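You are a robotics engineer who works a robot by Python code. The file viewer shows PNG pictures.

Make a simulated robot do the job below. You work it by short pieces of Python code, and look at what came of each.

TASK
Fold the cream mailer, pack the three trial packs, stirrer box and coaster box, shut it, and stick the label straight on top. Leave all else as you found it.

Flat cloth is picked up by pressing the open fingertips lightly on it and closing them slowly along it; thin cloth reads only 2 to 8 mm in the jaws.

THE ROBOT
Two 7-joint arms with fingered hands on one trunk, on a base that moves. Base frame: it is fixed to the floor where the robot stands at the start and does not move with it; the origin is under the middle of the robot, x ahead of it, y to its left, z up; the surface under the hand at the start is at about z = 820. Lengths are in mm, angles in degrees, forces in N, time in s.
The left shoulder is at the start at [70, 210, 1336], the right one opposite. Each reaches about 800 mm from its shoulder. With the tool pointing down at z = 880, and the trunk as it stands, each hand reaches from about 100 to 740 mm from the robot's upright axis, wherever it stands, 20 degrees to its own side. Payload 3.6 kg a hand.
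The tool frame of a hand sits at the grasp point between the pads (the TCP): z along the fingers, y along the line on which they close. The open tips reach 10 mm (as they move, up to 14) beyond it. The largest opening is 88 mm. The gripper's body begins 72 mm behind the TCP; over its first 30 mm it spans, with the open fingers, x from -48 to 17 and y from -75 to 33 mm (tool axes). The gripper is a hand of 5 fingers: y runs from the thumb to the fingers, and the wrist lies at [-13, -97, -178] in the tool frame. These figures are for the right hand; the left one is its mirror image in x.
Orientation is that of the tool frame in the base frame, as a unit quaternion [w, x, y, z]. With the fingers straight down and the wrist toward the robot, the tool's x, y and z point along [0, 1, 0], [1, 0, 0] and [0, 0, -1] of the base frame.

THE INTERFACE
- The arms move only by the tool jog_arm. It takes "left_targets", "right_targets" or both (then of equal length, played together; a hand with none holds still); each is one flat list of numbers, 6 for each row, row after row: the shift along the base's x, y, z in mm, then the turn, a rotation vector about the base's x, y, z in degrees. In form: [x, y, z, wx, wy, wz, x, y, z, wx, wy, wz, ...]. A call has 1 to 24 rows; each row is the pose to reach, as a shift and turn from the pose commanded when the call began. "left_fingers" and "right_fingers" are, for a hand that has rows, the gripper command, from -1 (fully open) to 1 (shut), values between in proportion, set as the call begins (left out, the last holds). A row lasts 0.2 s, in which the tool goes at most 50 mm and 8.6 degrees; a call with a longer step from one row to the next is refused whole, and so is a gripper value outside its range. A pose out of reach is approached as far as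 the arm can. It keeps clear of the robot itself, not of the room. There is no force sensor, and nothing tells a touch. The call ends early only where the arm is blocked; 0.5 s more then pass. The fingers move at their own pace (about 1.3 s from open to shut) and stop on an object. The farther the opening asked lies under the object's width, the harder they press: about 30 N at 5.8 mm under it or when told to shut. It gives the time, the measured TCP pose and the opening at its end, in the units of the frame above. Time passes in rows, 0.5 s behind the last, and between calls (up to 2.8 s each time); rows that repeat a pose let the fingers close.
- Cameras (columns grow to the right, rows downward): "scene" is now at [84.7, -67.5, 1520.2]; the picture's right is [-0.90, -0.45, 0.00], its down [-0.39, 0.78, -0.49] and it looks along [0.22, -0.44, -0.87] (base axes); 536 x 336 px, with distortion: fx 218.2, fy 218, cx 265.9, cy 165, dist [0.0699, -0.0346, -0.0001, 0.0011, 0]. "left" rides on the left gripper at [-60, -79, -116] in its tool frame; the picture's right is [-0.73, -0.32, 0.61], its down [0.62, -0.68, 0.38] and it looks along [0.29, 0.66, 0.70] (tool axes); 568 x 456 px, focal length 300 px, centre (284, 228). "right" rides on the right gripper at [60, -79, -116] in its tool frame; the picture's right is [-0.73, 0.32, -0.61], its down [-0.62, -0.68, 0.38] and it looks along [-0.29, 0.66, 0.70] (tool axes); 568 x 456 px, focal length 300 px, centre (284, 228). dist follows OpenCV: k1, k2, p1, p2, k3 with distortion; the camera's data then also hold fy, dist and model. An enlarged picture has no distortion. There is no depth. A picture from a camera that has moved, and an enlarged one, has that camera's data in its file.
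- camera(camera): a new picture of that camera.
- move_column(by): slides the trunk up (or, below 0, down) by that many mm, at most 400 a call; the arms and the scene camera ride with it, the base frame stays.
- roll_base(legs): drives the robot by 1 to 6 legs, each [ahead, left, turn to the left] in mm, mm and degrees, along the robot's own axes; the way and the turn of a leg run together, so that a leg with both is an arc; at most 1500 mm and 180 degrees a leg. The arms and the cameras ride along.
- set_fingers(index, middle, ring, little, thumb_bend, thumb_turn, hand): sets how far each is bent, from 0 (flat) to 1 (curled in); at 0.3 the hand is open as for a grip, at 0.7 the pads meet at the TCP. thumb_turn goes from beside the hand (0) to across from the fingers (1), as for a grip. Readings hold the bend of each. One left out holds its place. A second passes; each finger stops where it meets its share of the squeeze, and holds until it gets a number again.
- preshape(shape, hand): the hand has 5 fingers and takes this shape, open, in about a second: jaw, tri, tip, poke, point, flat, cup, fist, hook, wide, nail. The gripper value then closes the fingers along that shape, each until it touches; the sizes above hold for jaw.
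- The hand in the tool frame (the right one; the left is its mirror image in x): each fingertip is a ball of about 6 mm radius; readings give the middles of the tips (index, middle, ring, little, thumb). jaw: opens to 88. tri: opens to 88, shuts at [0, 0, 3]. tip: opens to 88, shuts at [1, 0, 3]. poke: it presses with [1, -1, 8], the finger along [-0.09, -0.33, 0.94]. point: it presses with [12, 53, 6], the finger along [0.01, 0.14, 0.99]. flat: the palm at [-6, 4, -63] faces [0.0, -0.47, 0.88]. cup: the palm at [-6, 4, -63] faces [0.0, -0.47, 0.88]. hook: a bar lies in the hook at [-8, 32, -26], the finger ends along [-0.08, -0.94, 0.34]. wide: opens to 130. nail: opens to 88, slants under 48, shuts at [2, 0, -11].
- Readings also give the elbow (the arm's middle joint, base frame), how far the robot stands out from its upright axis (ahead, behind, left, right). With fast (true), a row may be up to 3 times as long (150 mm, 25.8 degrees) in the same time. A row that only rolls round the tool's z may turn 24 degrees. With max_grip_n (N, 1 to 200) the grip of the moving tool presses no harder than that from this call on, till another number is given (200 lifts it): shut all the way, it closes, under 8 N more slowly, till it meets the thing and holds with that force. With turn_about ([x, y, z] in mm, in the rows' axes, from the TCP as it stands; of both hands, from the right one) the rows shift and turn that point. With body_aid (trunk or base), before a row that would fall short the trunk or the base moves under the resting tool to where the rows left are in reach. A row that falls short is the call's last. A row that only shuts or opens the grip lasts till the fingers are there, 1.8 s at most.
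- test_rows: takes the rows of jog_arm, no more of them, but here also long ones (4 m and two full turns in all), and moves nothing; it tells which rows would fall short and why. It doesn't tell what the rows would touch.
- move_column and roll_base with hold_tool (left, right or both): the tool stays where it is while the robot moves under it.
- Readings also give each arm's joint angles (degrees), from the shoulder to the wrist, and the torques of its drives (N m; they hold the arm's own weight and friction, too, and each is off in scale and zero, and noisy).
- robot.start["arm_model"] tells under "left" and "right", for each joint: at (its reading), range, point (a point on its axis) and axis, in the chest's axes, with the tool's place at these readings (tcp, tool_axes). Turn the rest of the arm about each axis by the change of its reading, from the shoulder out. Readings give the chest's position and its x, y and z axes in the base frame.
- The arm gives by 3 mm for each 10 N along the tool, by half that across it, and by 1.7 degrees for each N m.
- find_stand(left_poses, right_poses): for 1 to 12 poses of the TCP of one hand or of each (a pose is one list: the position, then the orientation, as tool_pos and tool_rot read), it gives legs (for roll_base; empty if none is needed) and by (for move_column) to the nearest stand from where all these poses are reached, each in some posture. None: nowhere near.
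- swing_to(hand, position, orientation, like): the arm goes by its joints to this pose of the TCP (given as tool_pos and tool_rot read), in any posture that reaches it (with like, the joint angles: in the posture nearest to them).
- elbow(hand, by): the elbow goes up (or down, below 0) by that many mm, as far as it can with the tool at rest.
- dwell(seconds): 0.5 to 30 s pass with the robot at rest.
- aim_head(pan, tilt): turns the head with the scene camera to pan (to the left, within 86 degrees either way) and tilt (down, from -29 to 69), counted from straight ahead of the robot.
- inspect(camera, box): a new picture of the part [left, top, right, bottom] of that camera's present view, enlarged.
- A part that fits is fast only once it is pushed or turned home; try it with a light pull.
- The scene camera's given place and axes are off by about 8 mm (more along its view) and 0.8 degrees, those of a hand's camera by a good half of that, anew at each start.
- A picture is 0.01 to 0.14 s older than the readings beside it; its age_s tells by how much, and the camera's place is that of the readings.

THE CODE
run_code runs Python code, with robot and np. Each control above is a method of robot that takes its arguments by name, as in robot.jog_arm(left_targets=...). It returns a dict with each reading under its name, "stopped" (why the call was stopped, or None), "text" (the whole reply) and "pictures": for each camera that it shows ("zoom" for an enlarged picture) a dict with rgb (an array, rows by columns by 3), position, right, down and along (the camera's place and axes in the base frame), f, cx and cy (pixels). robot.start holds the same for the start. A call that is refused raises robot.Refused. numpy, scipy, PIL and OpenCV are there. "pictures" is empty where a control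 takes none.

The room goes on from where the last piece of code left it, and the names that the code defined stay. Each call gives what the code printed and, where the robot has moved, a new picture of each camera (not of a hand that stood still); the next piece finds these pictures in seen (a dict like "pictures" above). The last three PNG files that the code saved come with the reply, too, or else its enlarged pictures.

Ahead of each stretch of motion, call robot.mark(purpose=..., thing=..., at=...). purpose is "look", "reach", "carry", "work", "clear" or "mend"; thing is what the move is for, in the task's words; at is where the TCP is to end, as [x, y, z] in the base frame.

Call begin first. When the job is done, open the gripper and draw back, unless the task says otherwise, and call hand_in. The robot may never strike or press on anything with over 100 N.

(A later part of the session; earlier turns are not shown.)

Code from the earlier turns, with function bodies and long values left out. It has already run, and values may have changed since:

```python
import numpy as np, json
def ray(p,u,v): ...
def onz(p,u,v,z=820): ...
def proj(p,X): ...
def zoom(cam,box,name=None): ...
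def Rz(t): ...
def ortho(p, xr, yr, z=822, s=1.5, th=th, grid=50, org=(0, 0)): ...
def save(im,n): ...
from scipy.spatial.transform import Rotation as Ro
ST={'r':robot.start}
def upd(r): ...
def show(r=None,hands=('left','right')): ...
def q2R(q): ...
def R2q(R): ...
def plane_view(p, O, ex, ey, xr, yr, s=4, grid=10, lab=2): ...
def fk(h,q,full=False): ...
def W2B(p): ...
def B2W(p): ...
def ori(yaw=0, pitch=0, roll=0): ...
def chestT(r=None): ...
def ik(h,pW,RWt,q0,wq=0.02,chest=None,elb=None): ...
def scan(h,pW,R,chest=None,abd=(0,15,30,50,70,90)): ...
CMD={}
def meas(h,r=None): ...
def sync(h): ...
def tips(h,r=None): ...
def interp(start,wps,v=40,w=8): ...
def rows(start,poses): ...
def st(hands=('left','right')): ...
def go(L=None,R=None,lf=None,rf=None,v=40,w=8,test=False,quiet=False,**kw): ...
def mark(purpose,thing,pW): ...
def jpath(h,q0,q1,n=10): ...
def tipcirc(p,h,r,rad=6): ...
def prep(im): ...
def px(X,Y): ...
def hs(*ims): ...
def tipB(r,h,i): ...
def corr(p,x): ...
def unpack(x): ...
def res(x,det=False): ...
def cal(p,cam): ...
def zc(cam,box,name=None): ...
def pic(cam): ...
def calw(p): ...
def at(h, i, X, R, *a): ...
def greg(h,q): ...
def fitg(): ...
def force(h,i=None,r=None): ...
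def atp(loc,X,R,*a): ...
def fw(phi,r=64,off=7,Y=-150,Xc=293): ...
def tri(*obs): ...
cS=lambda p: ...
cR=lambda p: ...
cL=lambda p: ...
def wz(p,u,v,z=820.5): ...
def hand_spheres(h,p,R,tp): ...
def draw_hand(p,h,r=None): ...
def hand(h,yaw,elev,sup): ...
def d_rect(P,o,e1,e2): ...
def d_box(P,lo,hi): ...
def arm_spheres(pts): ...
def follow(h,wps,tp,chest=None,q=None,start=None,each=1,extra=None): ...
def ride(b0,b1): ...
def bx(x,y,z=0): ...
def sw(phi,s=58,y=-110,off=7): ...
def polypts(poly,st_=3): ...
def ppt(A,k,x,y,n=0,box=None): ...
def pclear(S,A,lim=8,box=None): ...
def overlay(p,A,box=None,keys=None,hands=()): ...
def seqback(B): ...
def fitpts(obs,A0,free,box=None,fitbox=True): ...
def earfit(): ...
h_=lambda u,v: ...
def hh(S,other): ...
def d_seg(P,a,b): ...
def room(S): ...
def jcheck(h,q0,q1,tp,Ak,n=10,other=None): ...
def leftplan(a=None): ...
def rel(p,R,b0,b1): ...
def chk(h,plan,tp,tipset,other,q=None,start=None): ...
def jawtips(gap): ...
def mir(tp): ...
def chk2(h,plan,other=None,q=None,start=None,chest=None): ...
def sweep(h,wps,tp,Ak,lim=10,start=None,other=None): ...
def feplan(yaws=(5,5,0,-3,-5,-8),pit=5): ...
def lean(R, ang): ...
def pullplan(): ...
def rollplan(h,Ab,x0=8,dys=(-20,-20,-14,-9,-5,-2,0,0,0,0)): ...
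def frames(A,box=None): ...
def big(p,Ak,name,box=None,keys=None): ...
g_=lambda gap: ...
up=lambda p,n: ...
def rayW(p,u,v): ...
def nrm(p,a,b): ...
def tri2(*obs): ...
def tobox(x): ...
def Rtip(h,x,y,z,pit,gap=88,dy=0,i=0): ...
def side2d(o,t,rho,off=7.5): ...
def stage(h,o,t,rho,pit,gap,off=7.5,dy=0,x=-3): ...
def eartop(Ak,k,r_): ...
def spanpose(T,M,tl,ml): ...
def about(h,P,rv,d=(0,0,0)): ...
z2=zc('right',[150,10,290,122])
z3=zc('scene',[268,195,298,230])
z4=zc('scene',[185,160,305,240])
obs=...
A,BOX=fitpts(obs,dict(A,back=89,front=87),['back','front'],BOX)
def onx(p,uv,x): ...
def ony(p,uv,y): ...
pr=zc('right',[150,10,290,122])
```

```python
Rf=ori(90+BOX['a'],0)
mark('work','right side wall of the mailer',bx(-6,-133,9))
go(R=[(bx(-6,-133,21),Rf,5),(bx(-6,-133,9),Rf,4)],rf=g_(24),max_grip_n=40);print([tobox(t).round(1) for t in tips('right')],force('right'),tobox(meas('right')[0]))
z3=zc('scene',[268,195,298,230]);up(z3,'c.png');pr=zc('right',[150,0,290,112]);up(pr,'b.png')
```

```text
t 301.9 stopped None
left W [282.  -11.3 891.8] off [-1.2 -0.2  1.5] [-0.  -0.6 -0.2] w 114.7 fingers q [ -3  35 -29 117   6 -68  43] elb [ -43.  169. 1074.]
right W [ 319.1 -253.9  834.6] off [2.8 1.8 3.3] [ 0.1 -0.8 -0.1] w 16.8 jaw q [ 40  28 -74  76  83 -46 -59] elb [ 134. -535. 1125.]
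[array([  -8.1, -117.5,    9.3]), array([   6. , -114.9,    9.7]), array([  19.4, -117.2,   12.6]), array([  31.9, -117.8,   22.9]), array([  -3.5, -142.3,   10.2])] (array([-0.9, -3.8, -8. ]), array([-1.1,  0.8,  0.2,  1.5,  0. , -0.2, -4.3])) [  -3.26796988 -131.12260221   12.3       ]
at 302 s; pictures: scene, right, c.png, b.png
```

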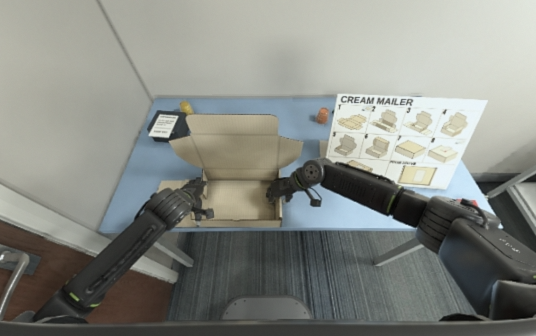

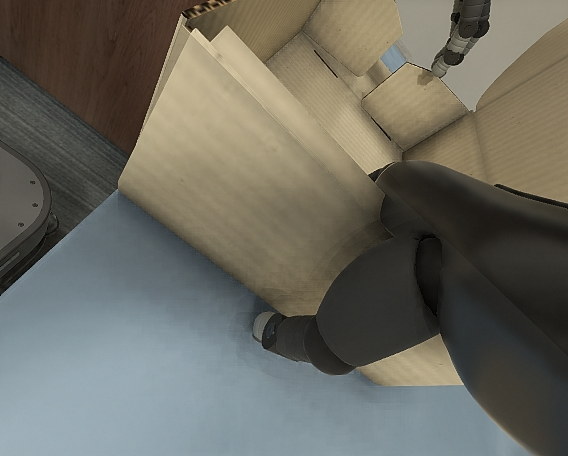

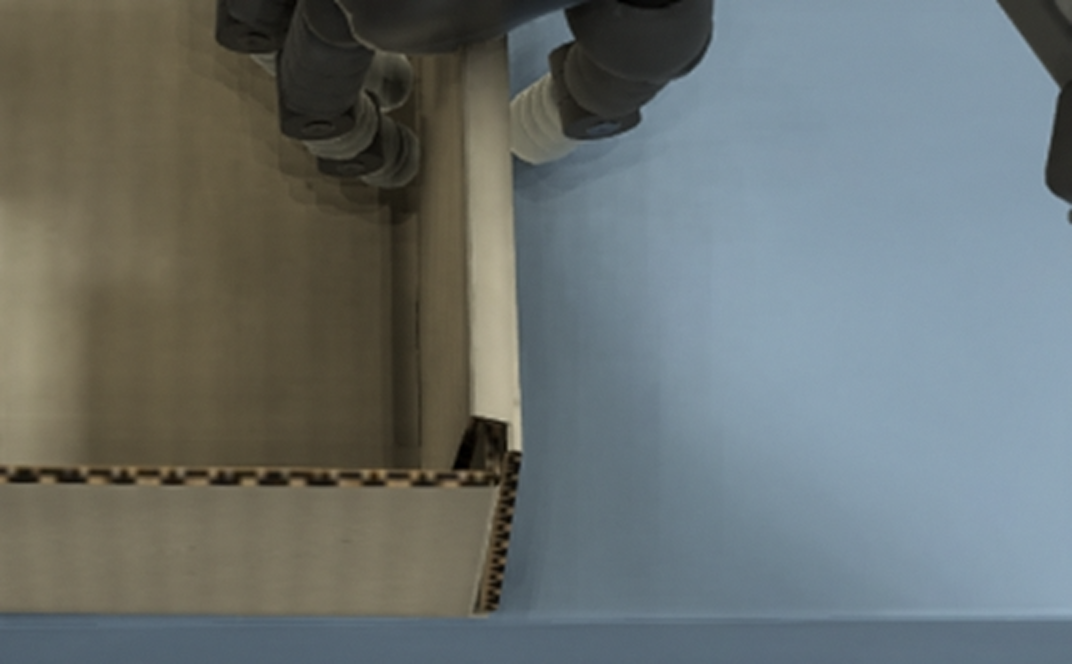

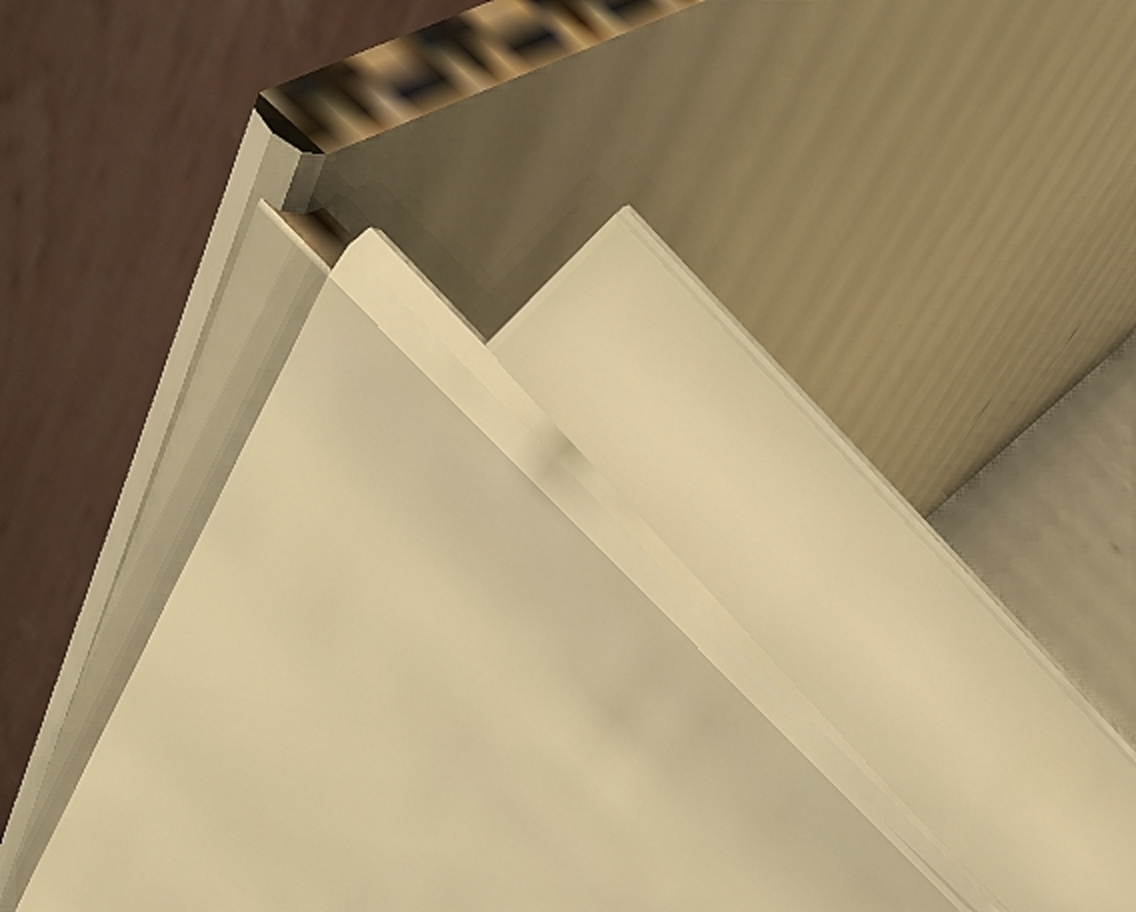

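```python
Rl=lean(ori(90+BOX['a'],0),20)
follow('right',[(bx(20,-133,24),Rl),(bx(22,-133,13),Rl)],jawtips(20))
mark('work','right side wall of the mailer',bx(22,-133,13))
go(R=[(bx(2,-132,24),lean(Rf,6),8),(bx(22,-133,26),Rl,10),(bx(22,-133,13),Rl,4)],rf=g_(26));print([tobox(t).round(1) for t in tips('right')],force('right'),tobox(meas('right')[0]))
z3=zc('scene',[268,195,298,230]);up(z3,'c.png');pr=pic('right');up(pr,'b.png')
```

```text
0 [ 342. -256.  846.] [ 36  33 -73  86  61 -33 -53] e0 elb [ 110. -556. 1123.] {'table': 15} 
1 [ 344. -256.  835.] [ 36  32 -73  83  63 -32 -55] e0 elb [ 110. -550. 1120.] {'table': 4} 
t 304.9 stopped None
left W [282.3 -12.3 892.1] off [-0.9 -1.2  1.8] [-0.  -0.6 -0.2] w 114.7 fingers q [ -3  35 -29 117   6 -68  43] elb [ -44.  171. 1076.]
right W [ 345.5 -255.2  835.8] off [1.2 0.9 0.5] [ 0.3  0.3 -0.1] w 26.8 jaw q [ 37  32 -75  83  63 -31 -54] elb [ 114. -554. 1121.]
[array([  18.8, -113.1,    9.2]), array([  32.8, -112.7,   13.6]), array([  45. , -111.6,   20.2]), array([  53.6, -110.8,   35. ]), array([  23.9, -152.1,   12. ])] (array([-1.2, -0.9, -1.8]), array([-1.4,  1.7,  0. , -0. ,  0.6,  0.9, -0.1])) [  23.17859326 -132.03326023   13.5       ]
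at 305 s; pictures: scene, right, c.png, b.png
```

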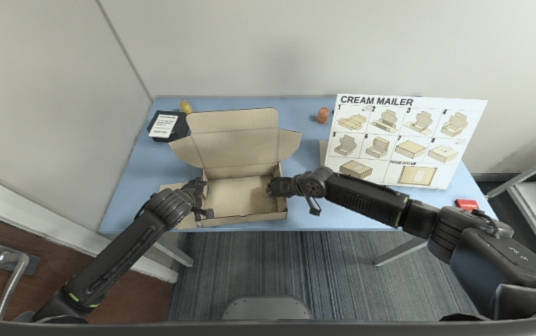

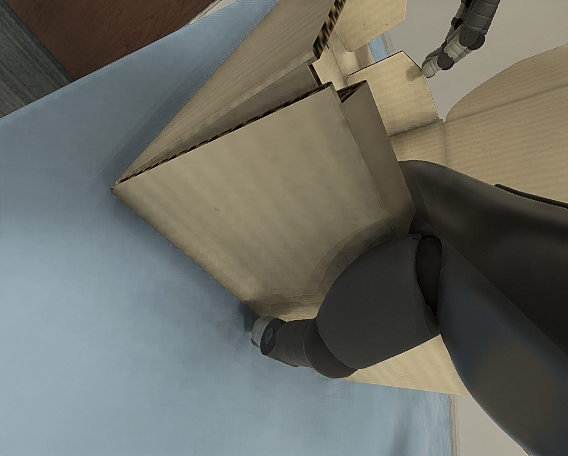

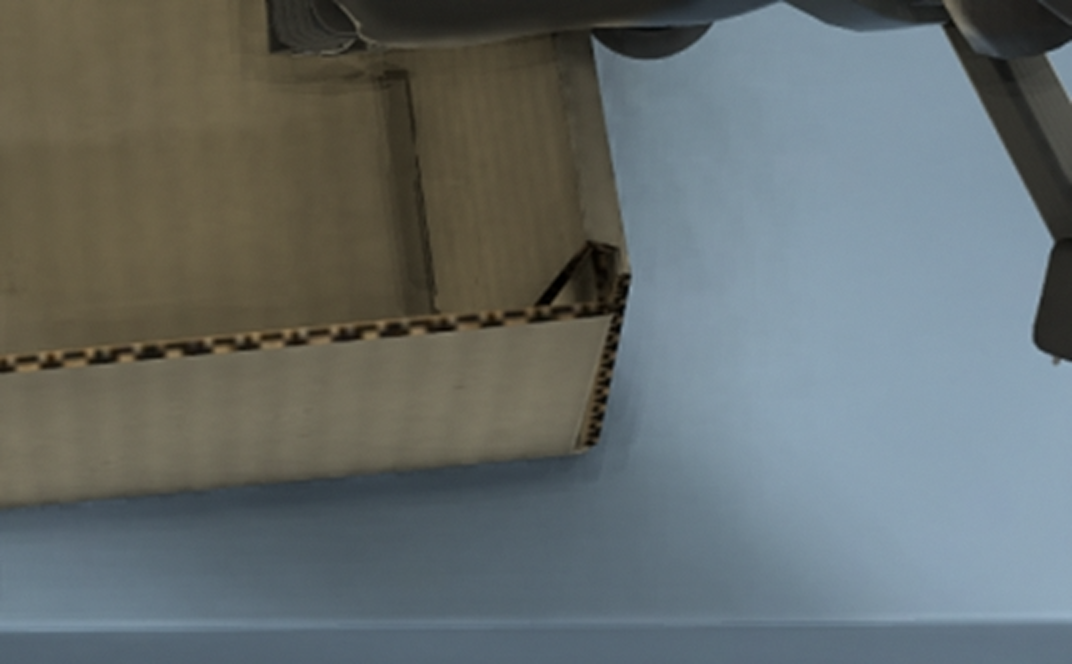

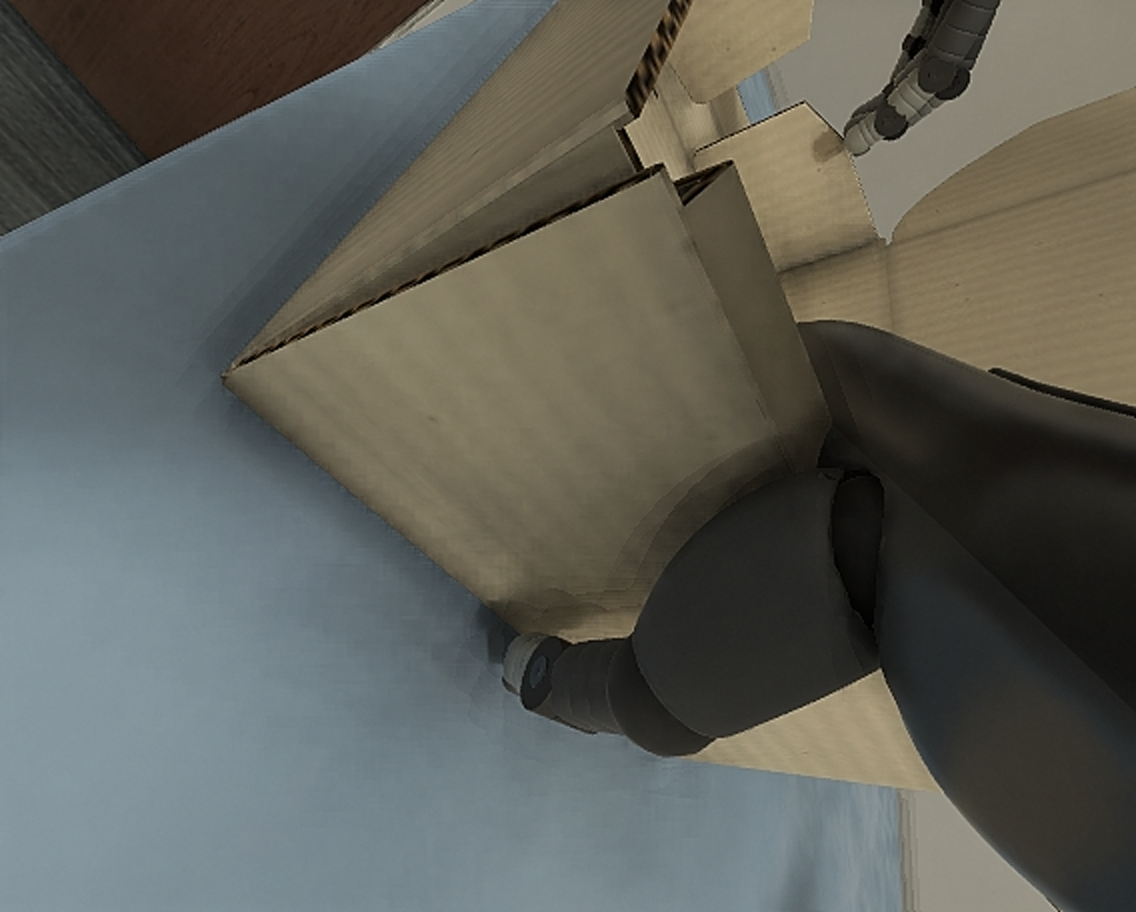

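```python
z4=zc('scene',[185,155,305,240]);up(z4,'a.png');z5=zc('right',[340,130,470,270]);up(z5,'b.png');pl=pic('left');up(pl,'c.png')
```

```text
at 305 s; pictures: a.png, b.png, c.png
```

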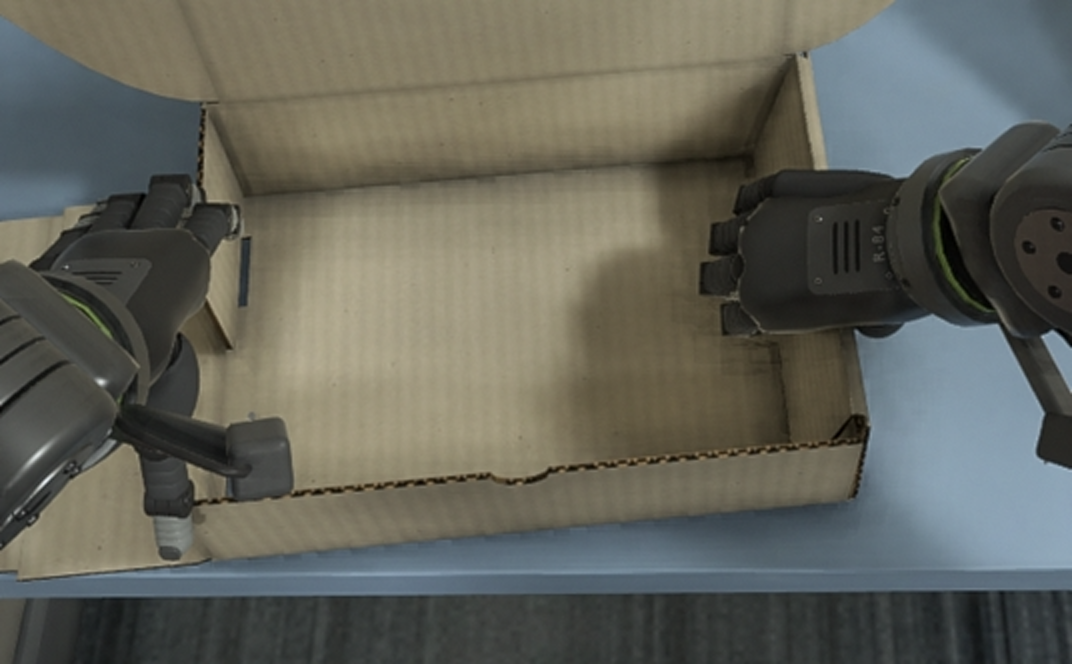

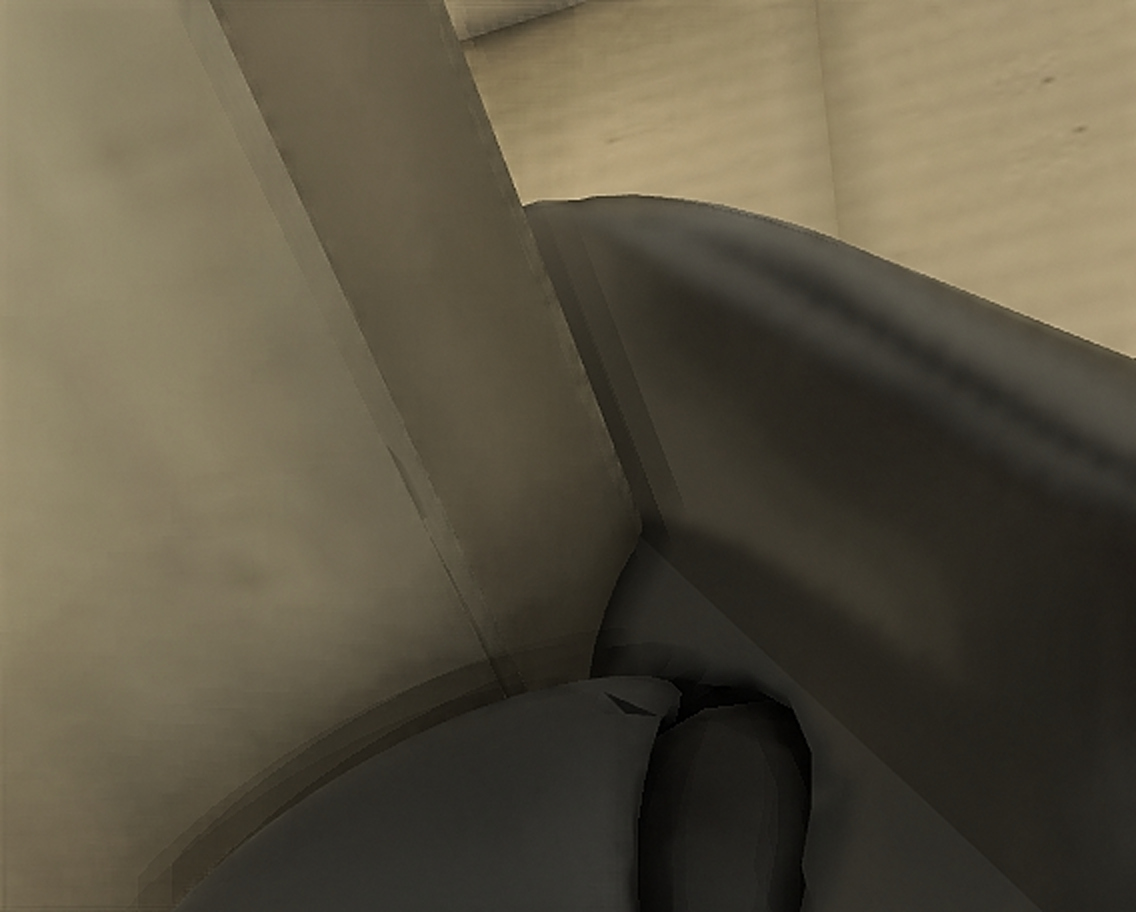

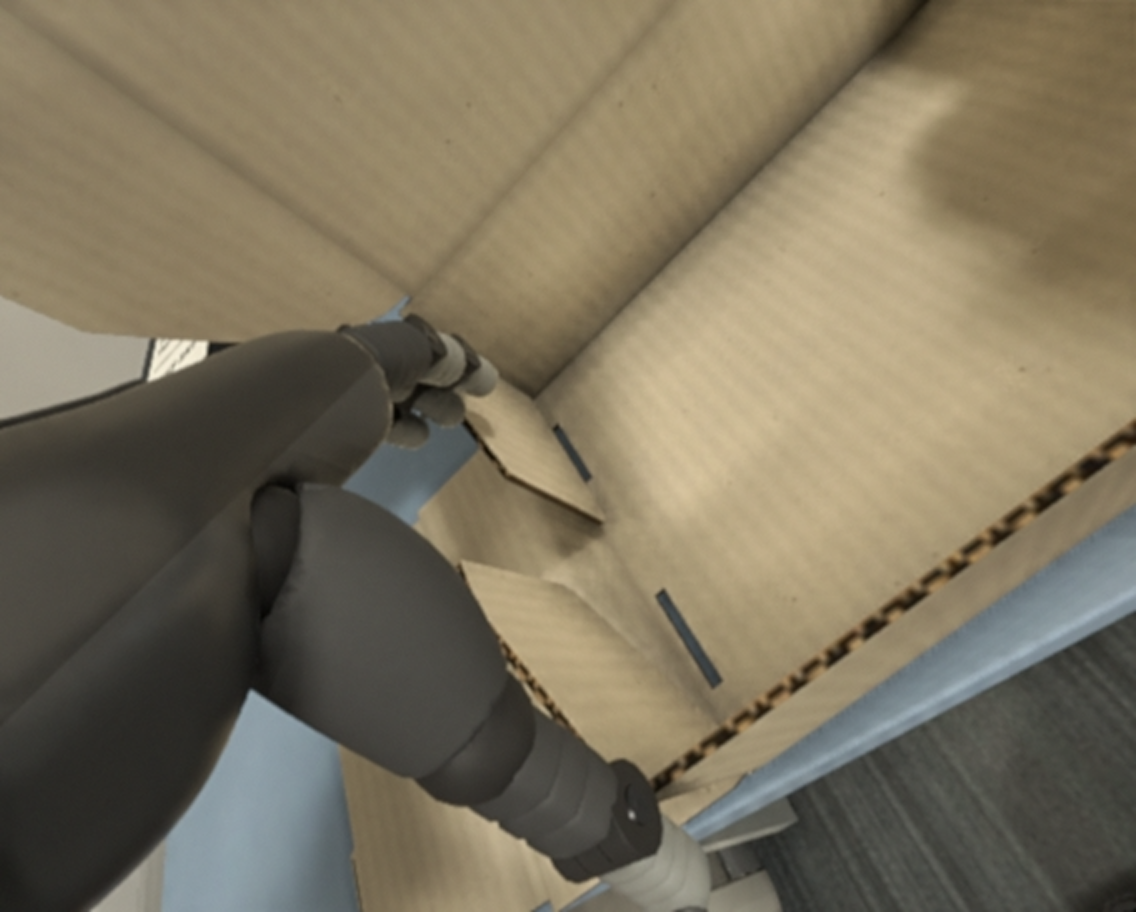

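```python
pr=pic('right')
obs=[(z4,'front',(-164.5,-130),h_(862,440)),(z4,'base',(-87.5,-131.5),h_(853,497)),(z4,'base',(-87.5,131.5),h_(212,561)),(z4,'back',(164.5,130),h_(204,103)),(z4,'back',(164.5,-130),h_(798,55)),(z4,'base',(87.5,131.5),h_(245,195)),(z4,'base',(46,127),h_(244,272)),
(pr,'base',(-87.5,-131.5),h_(230,375)),(pr,'front',(-164.5,-130),h_(633,105)),(pr,'back',(164.5,130),h_(885,240)),(pl,'base',(-46,127),h_(688,638)),(pl,'base',(46,127),h_(572,452)),(pl,'base',(87.5,131.5),h_(535,398)),(pl,'back',(164.5,130),h_(405,298))]
Ax,Bx=fitpts(obs,dict(A,roll=0.1,pit=0.1),['back','front','roll','pit'],BOX)
BOX=Bx;A=dict(Ax,roll=0,pit=0)
p,R=meas('right');print(tobox(p),[tobox(t).round(1) for t in tips('right')],np.degrees(Ro.from_matrix(R@ori(90+BOX['a'],0).T).as_rotvec()))
for uv in((640,530),(522,205),(592,680)):
    for y in(-127.5,-129):
        q=ony(z5,h_(*uv),y);print(uv,q,(R.T@(bx(*q)-p)).round(1))
```

```text
fit {'back': 88.1, 'front': 85.2, 'roll': -0.2, 'pit': 0.7} [ 337.9 -133.1] 5.2 res [1.2 1.1 2.7 1.5 1.9 1.5 1.3 2.4 0.6 1.8 1.4 0.5 2.  5.3]
[  -3.49953732 -122.31594222   13.5       ] [array([  -5.8, -103. ,    9.2]), array([   8.1, -104.1,   13.6]), array([  20.4, -104.3,   20.2]), array([  28.9, -104.3,   35. ]), array([  -4.9, -142.4,   12. ])] [  0.99308484 -19.7063902   -6.06319965]
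(640, 530) [ -44.9 -127.5   83.1] [ 14.7  -9.2 -79.3]
(640, 530) [ -46.4 -129.    83.4] [ 15.9 -10.9 -80. ]
(522, 205) [ -62.4 -127.5   83.3] [ 31.  -11.1 -85.3]
(522, 205) [ -63.5 -129.    83.6] [ 31.8 -12.7 -85.9]
(592, 680) [ -35.9 -127.5   78.9] [  7.7  -8.3 -72.3]
(592, 680) [ -37.7 -129.    79.3] [  9.1 -10.  -73.2]
at 305 s; pictures: none, as the robot has not moved
```

```python
Rl=lean(ori(90+BOX['a'],0),20)
mark('work','right side wall of the mailer',bx(-4,-133,12))
go(R=[(bx(-4,-124,25),CMD['right'][1],12),(bx(-4,-133,25),Rl,6),(bx(-4,-133,13),Rl,4)],rf=g_(26));print([tobox(t).round(1) for t in tips('right')],force('right'),tobox(meas('right')[0]))
z3=zc('scene',[268,190,298,225]);up(z3,'c.png');pr=zc('right',[270,30,420,150]);up(pr,'b.png')
```

```text
t 306.8 stopped None
left W [282.  -11.4 891.1] off [-1.2 -0.3  0.8] [-0.  -0.6 -0.3] w 114.7 fingers q [ -3  35 -29 117   6 -68  43] elb [ -45.  169. 1076.]
right W [ 346.1 -263.9  839.6] off [0.2 2.  4.3] [ 0.1  0.6 -0.1] w 25.9 jaw q [ 40  33 -77  82  76 -32 -67] elb [ 121. -560. 1128.]
[array([  -7.7, -113.5,   13.7]), array([   6.4, -113.4,   16.9]), array([  18.2, -110.6,   23.9]), array([  26.9, -109.7,   38.6]), array([  -3.9, -149.7,   14.1])] (array([ 1.1, -3.7, -9.8]), array([-1.7,  1.2,  0.7, -0.8,  1.1,  0.8,  1.1])) [  -3.66632755 -131.02353552   17.3       ]
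at 307 s; pictures: scene, right, c.png, b.png
```

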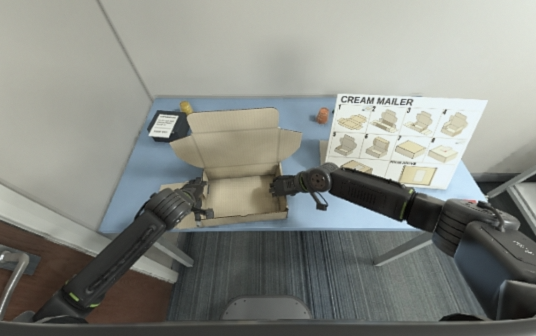

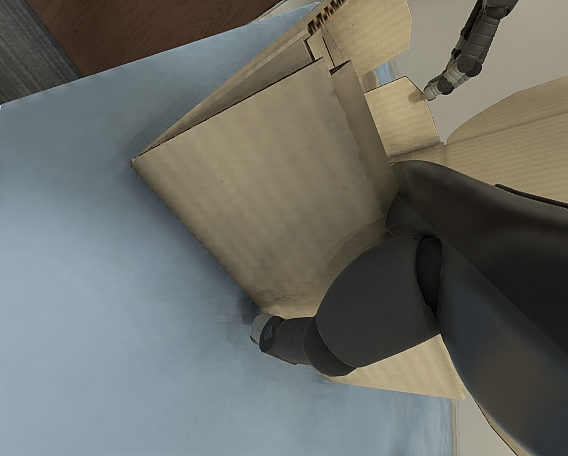

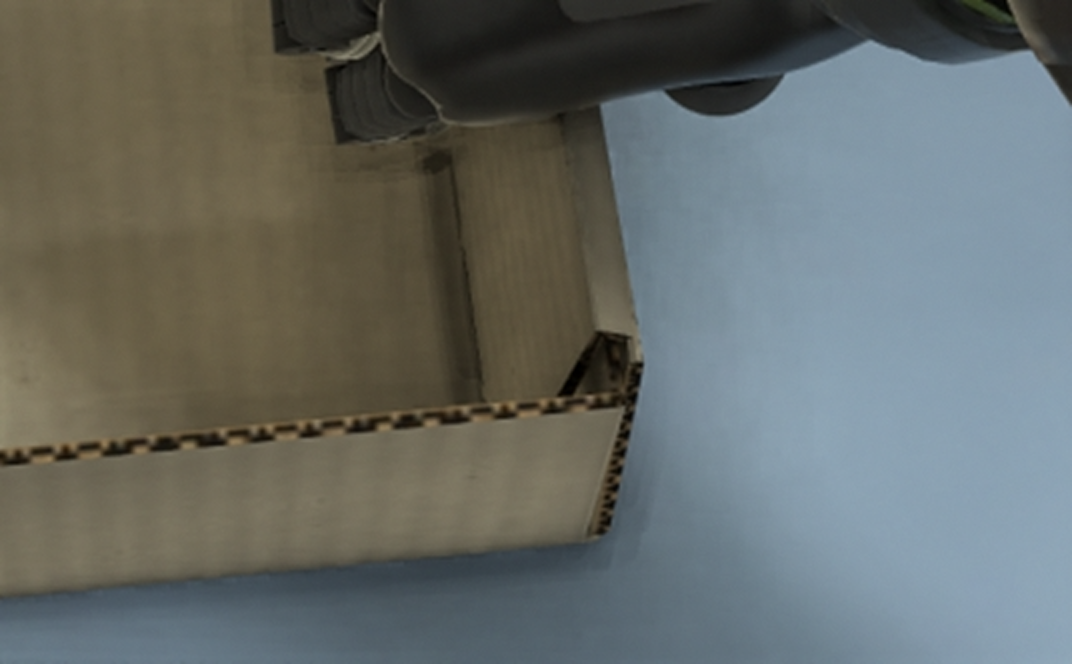

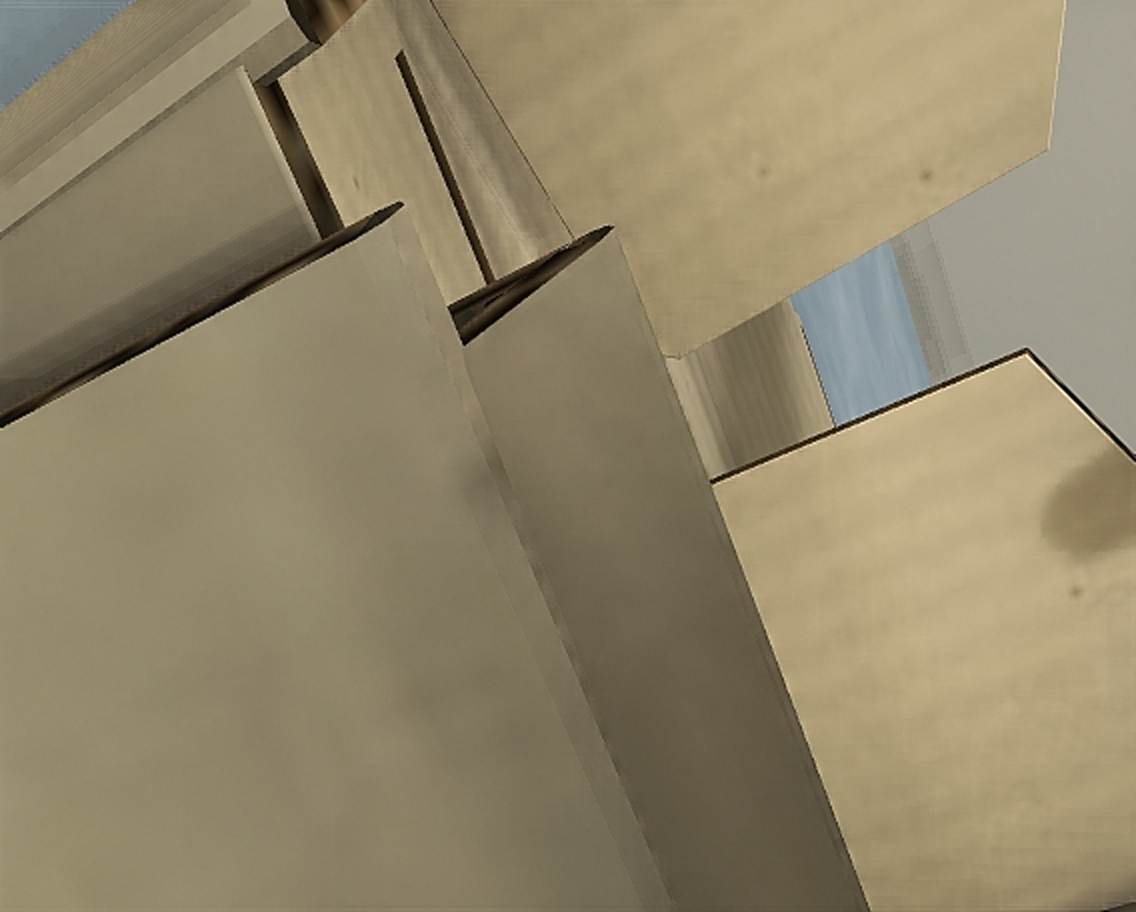

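```python
def spine():
    pr=zc('right',[270,30,420,150]);return pr
go(R=[(bx(-4,-132,5),Rl,3)],quiet=True);print([tobox(t).round(1) for t in tips('right')],force('right'),tobox(meas('right')[0]))
pr1=spine();up(pr1,'a.png')
go(R=[CMD['right']]*3,rf=1,max_grip_n=60);print([tobox(t).round(1) for t in tips('right')],force('right'),tobox(meas('right')[0]))
z3=zc('scene',[268,190,298,225]);up(z3,'c.png');pr=spine();up(pr,'b.png')
```

```text
[array([  -6. , -111. ,    9.6]), array([   6.3, -109.8,   13.8]), array([  18.8, -108.8,   20.4]), array([  27.6, -108. ,   35. ]), array([  -3.5, -147.8,   10.8])] (array([  5.1,  -3.2, -23.9]), array([-1.6,  0.5,  1.6, -2.7,  2.3,  0.8,  3. ])) [  -3.21135411 -129.15457881   14.        ]
t 309.4 stopped None
left W [280.2 -11.5 892. ] off [-3.  -0.4  1.7] [-0.2 -0.6 -0.3] w 114.7 fingers q [ -3  35 -29 117   6 -69  43] elb [ -45.  169. 1076.]
right W [ 348.2 -262.8  834.4] off [2.3 2.1 7.1] [-1.1  1.2 -0.5] w 13.7 jaw q [ 41  32 -78  80  75 -33 -66] elb [ 127. -553. 1130.]
[array([  -4. , -117.6,    8.3]), array([   8. , -115.4,   11.8]), array([  20.4, -115.2,   18.8]), array([  29.4, -118. ,   32.1]), array([  -0.5, -139.3,   10.3])] (array([  4.7,  -1.5, -22.5]), array([-0.4, -1.4,  2. , -3.1,  1.7, -0.1,  3.2])) [  -1.53498342 -130.07097465   12.1       ]
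at 309 s; pictures: scene, right, a.png, c.png, b.png
```

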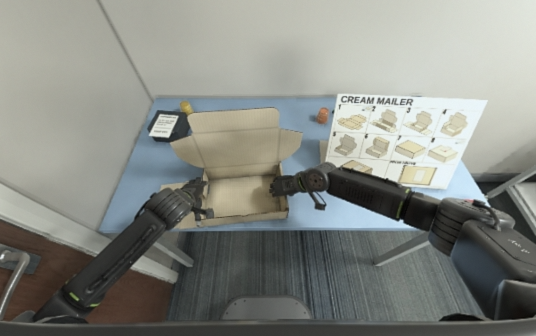

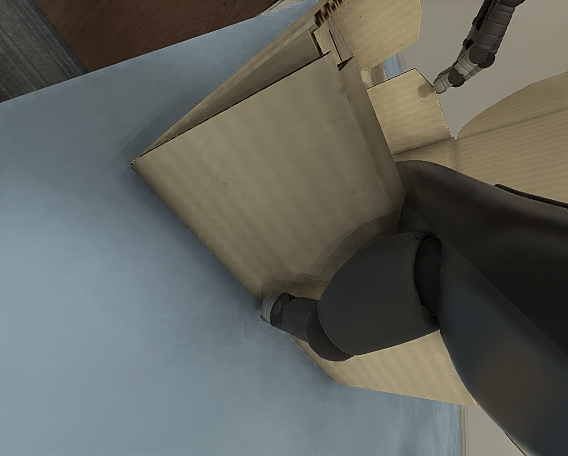

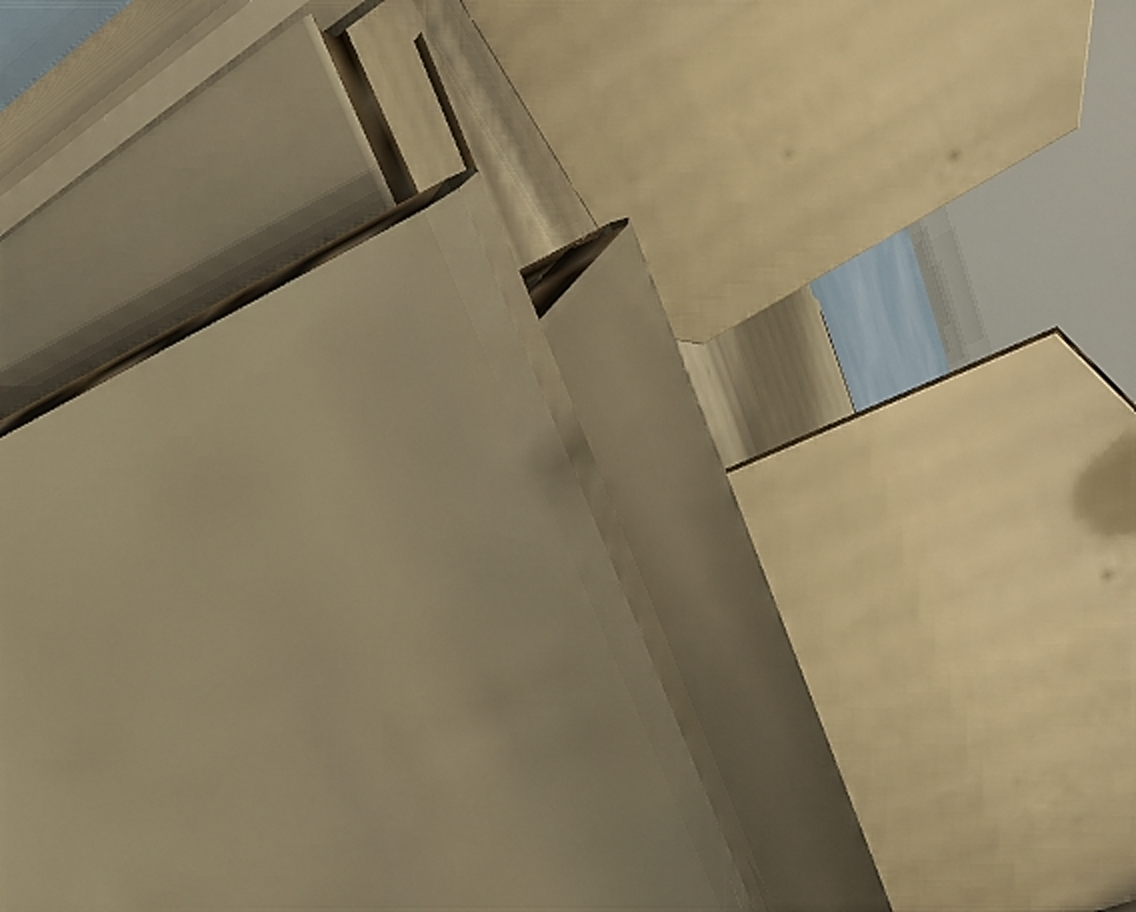

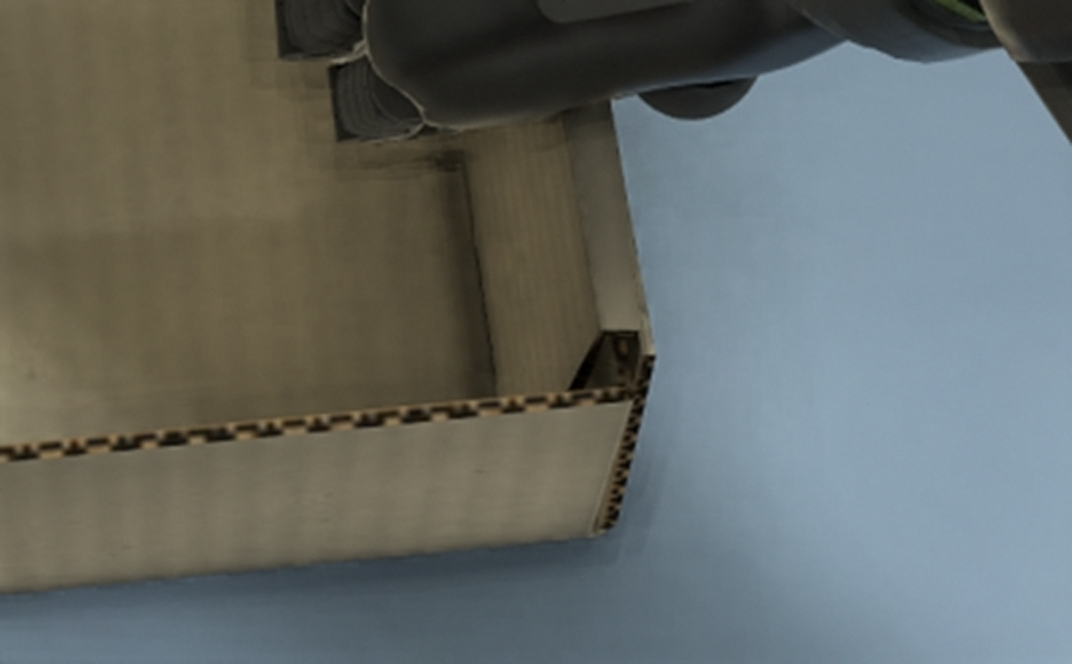

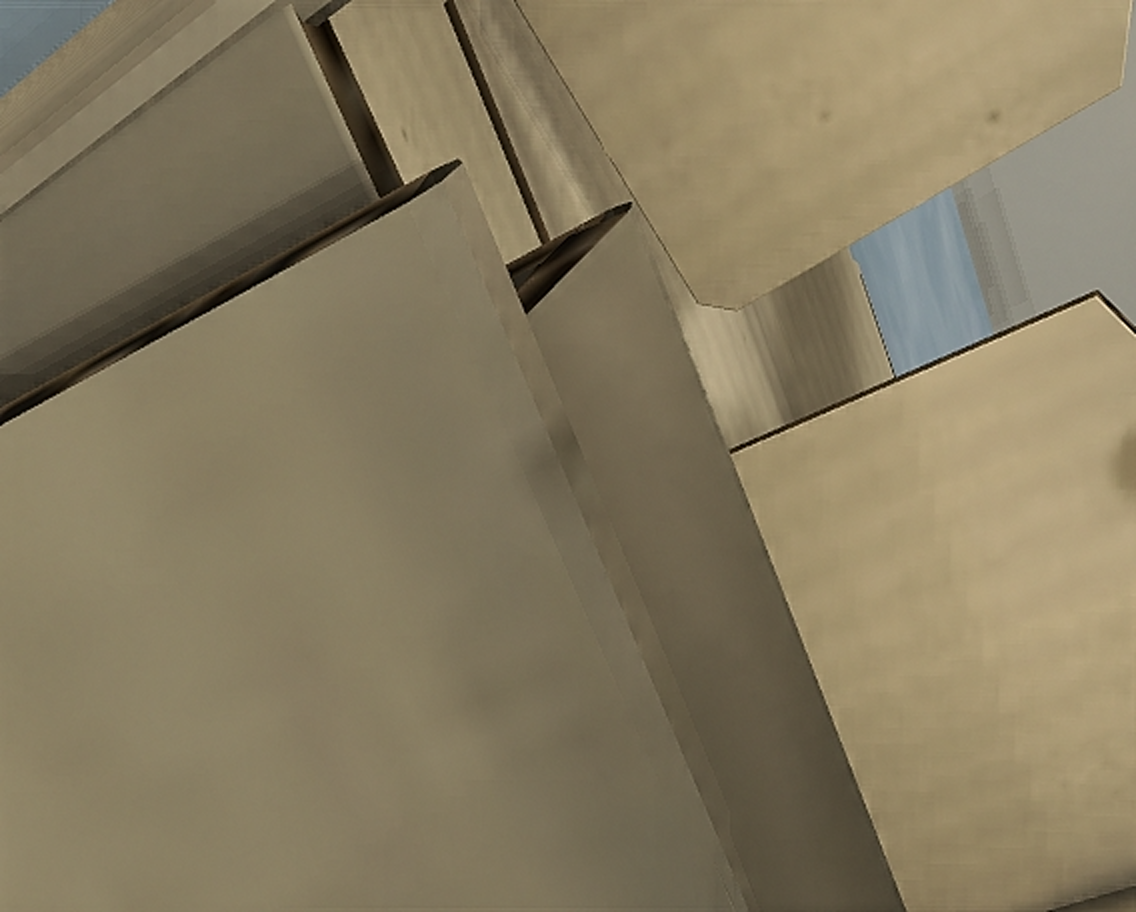

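```python
go(R=[(bx(-3,-132,11),Rl,2),(bx(-3,-132,11),Rl)],rf=1,quiet=True);print([tobox(t).round(1) for t in tips('right')],force('right'),tobox(meas('right')[0]),ST['r']['right_width'])
z3=zc('scene',[268,190,298,225]);up(z3,'a.png');pr=spine();up(pr,'b.png')
```

```text
[array([  -4.7, -117.5,   10.8]), array([   7.8, -117.1,   14.5]), array([  19.8, -116.8,   21.8]), array([  28.3, -118.1,   34.6]), array([  -2.1, -137.5,   12.5])] (array([ 4.1, -2.8, -9.7]), array([-0.2, -1.8,  1.9, -2.5,  1.1, -0.4,  3.1])) [  -1.51171629 -129.75560401   14.1       ] 12.5
at 311 s; pictures: scene, a.png, b.png
```

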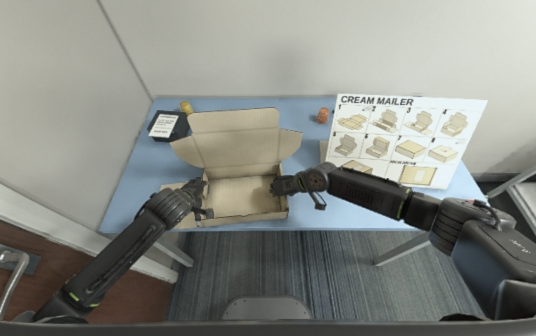

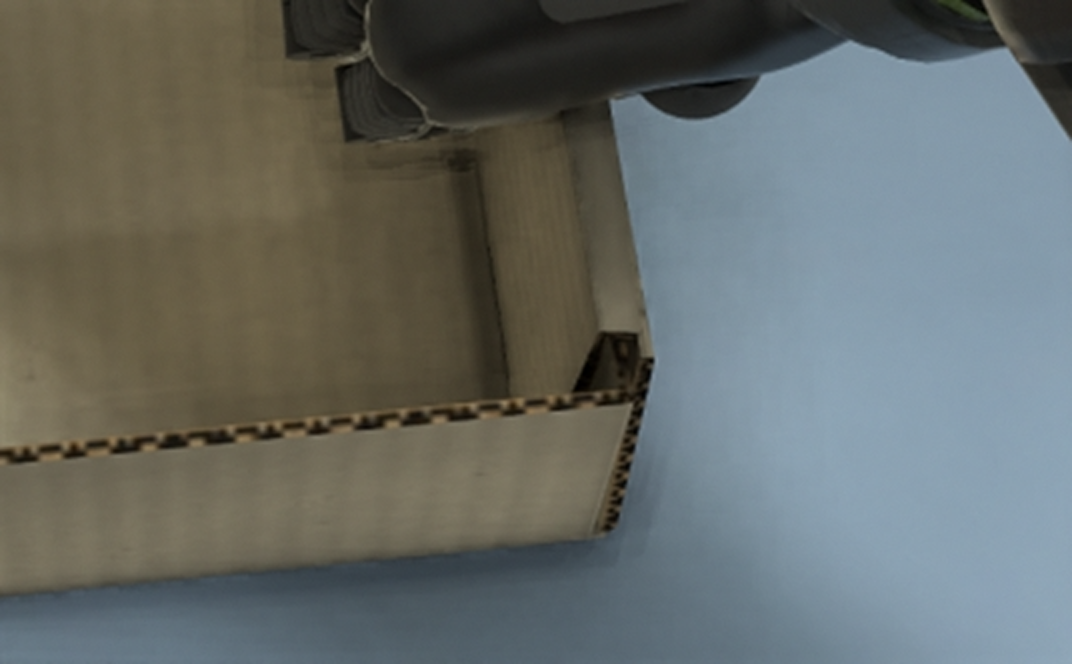

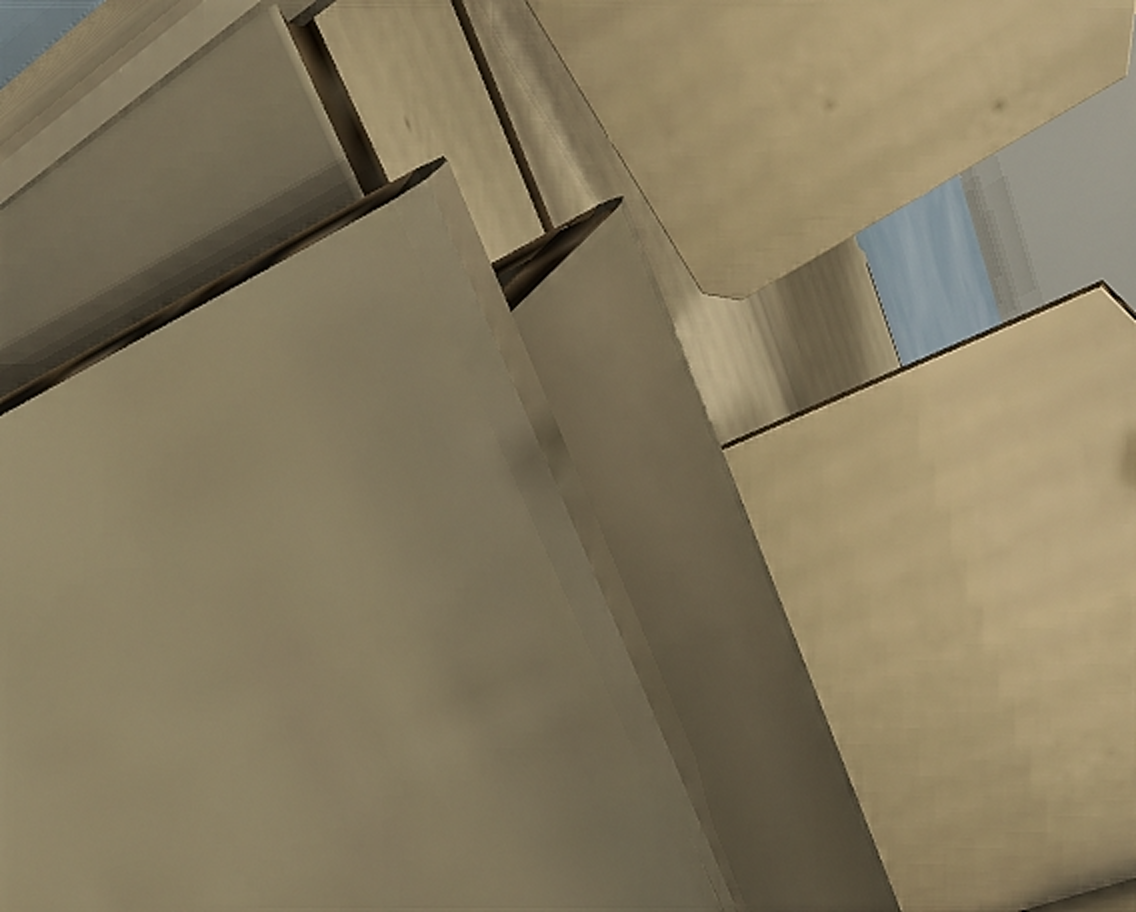

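```python
go(R=[(bx(-3,-130,19),Rl,2.5),(bx(-3,-130,19),Rl)],rf=1,quiet=True);print([tobox(t).round(1) for t in tips('right')],force('right'),tobox(meas('right')[0]),ST['r']['right_width'],ST['r']['right_bend'])
z3=zc('scene',[268,190,298,225]);up(z3,'a.png');pr=spine();up(pr,'b.png')
```

```text
[array([  -5.3, -122.5,   13.5]), array([   7.5, -121.4,   18.4]), array([  20.1, -121.7,   24.6]), array([  28.5, -119. ,   37. ]), array([  -1.6, -138.3,   14.5])] (array([-0.1,  2.7,  7.2]), array([-0.5, -0.1,  0.7, -0.7,  0.4,  0.1,  1.1])) [  -1.09682817 -130.57893131   16.1       ] 10.6 [0.71, 0.69, 0.68, 0.67, 0.66, 1.0]
at 312 s; pictures: scene, right, a.png, b.png
```

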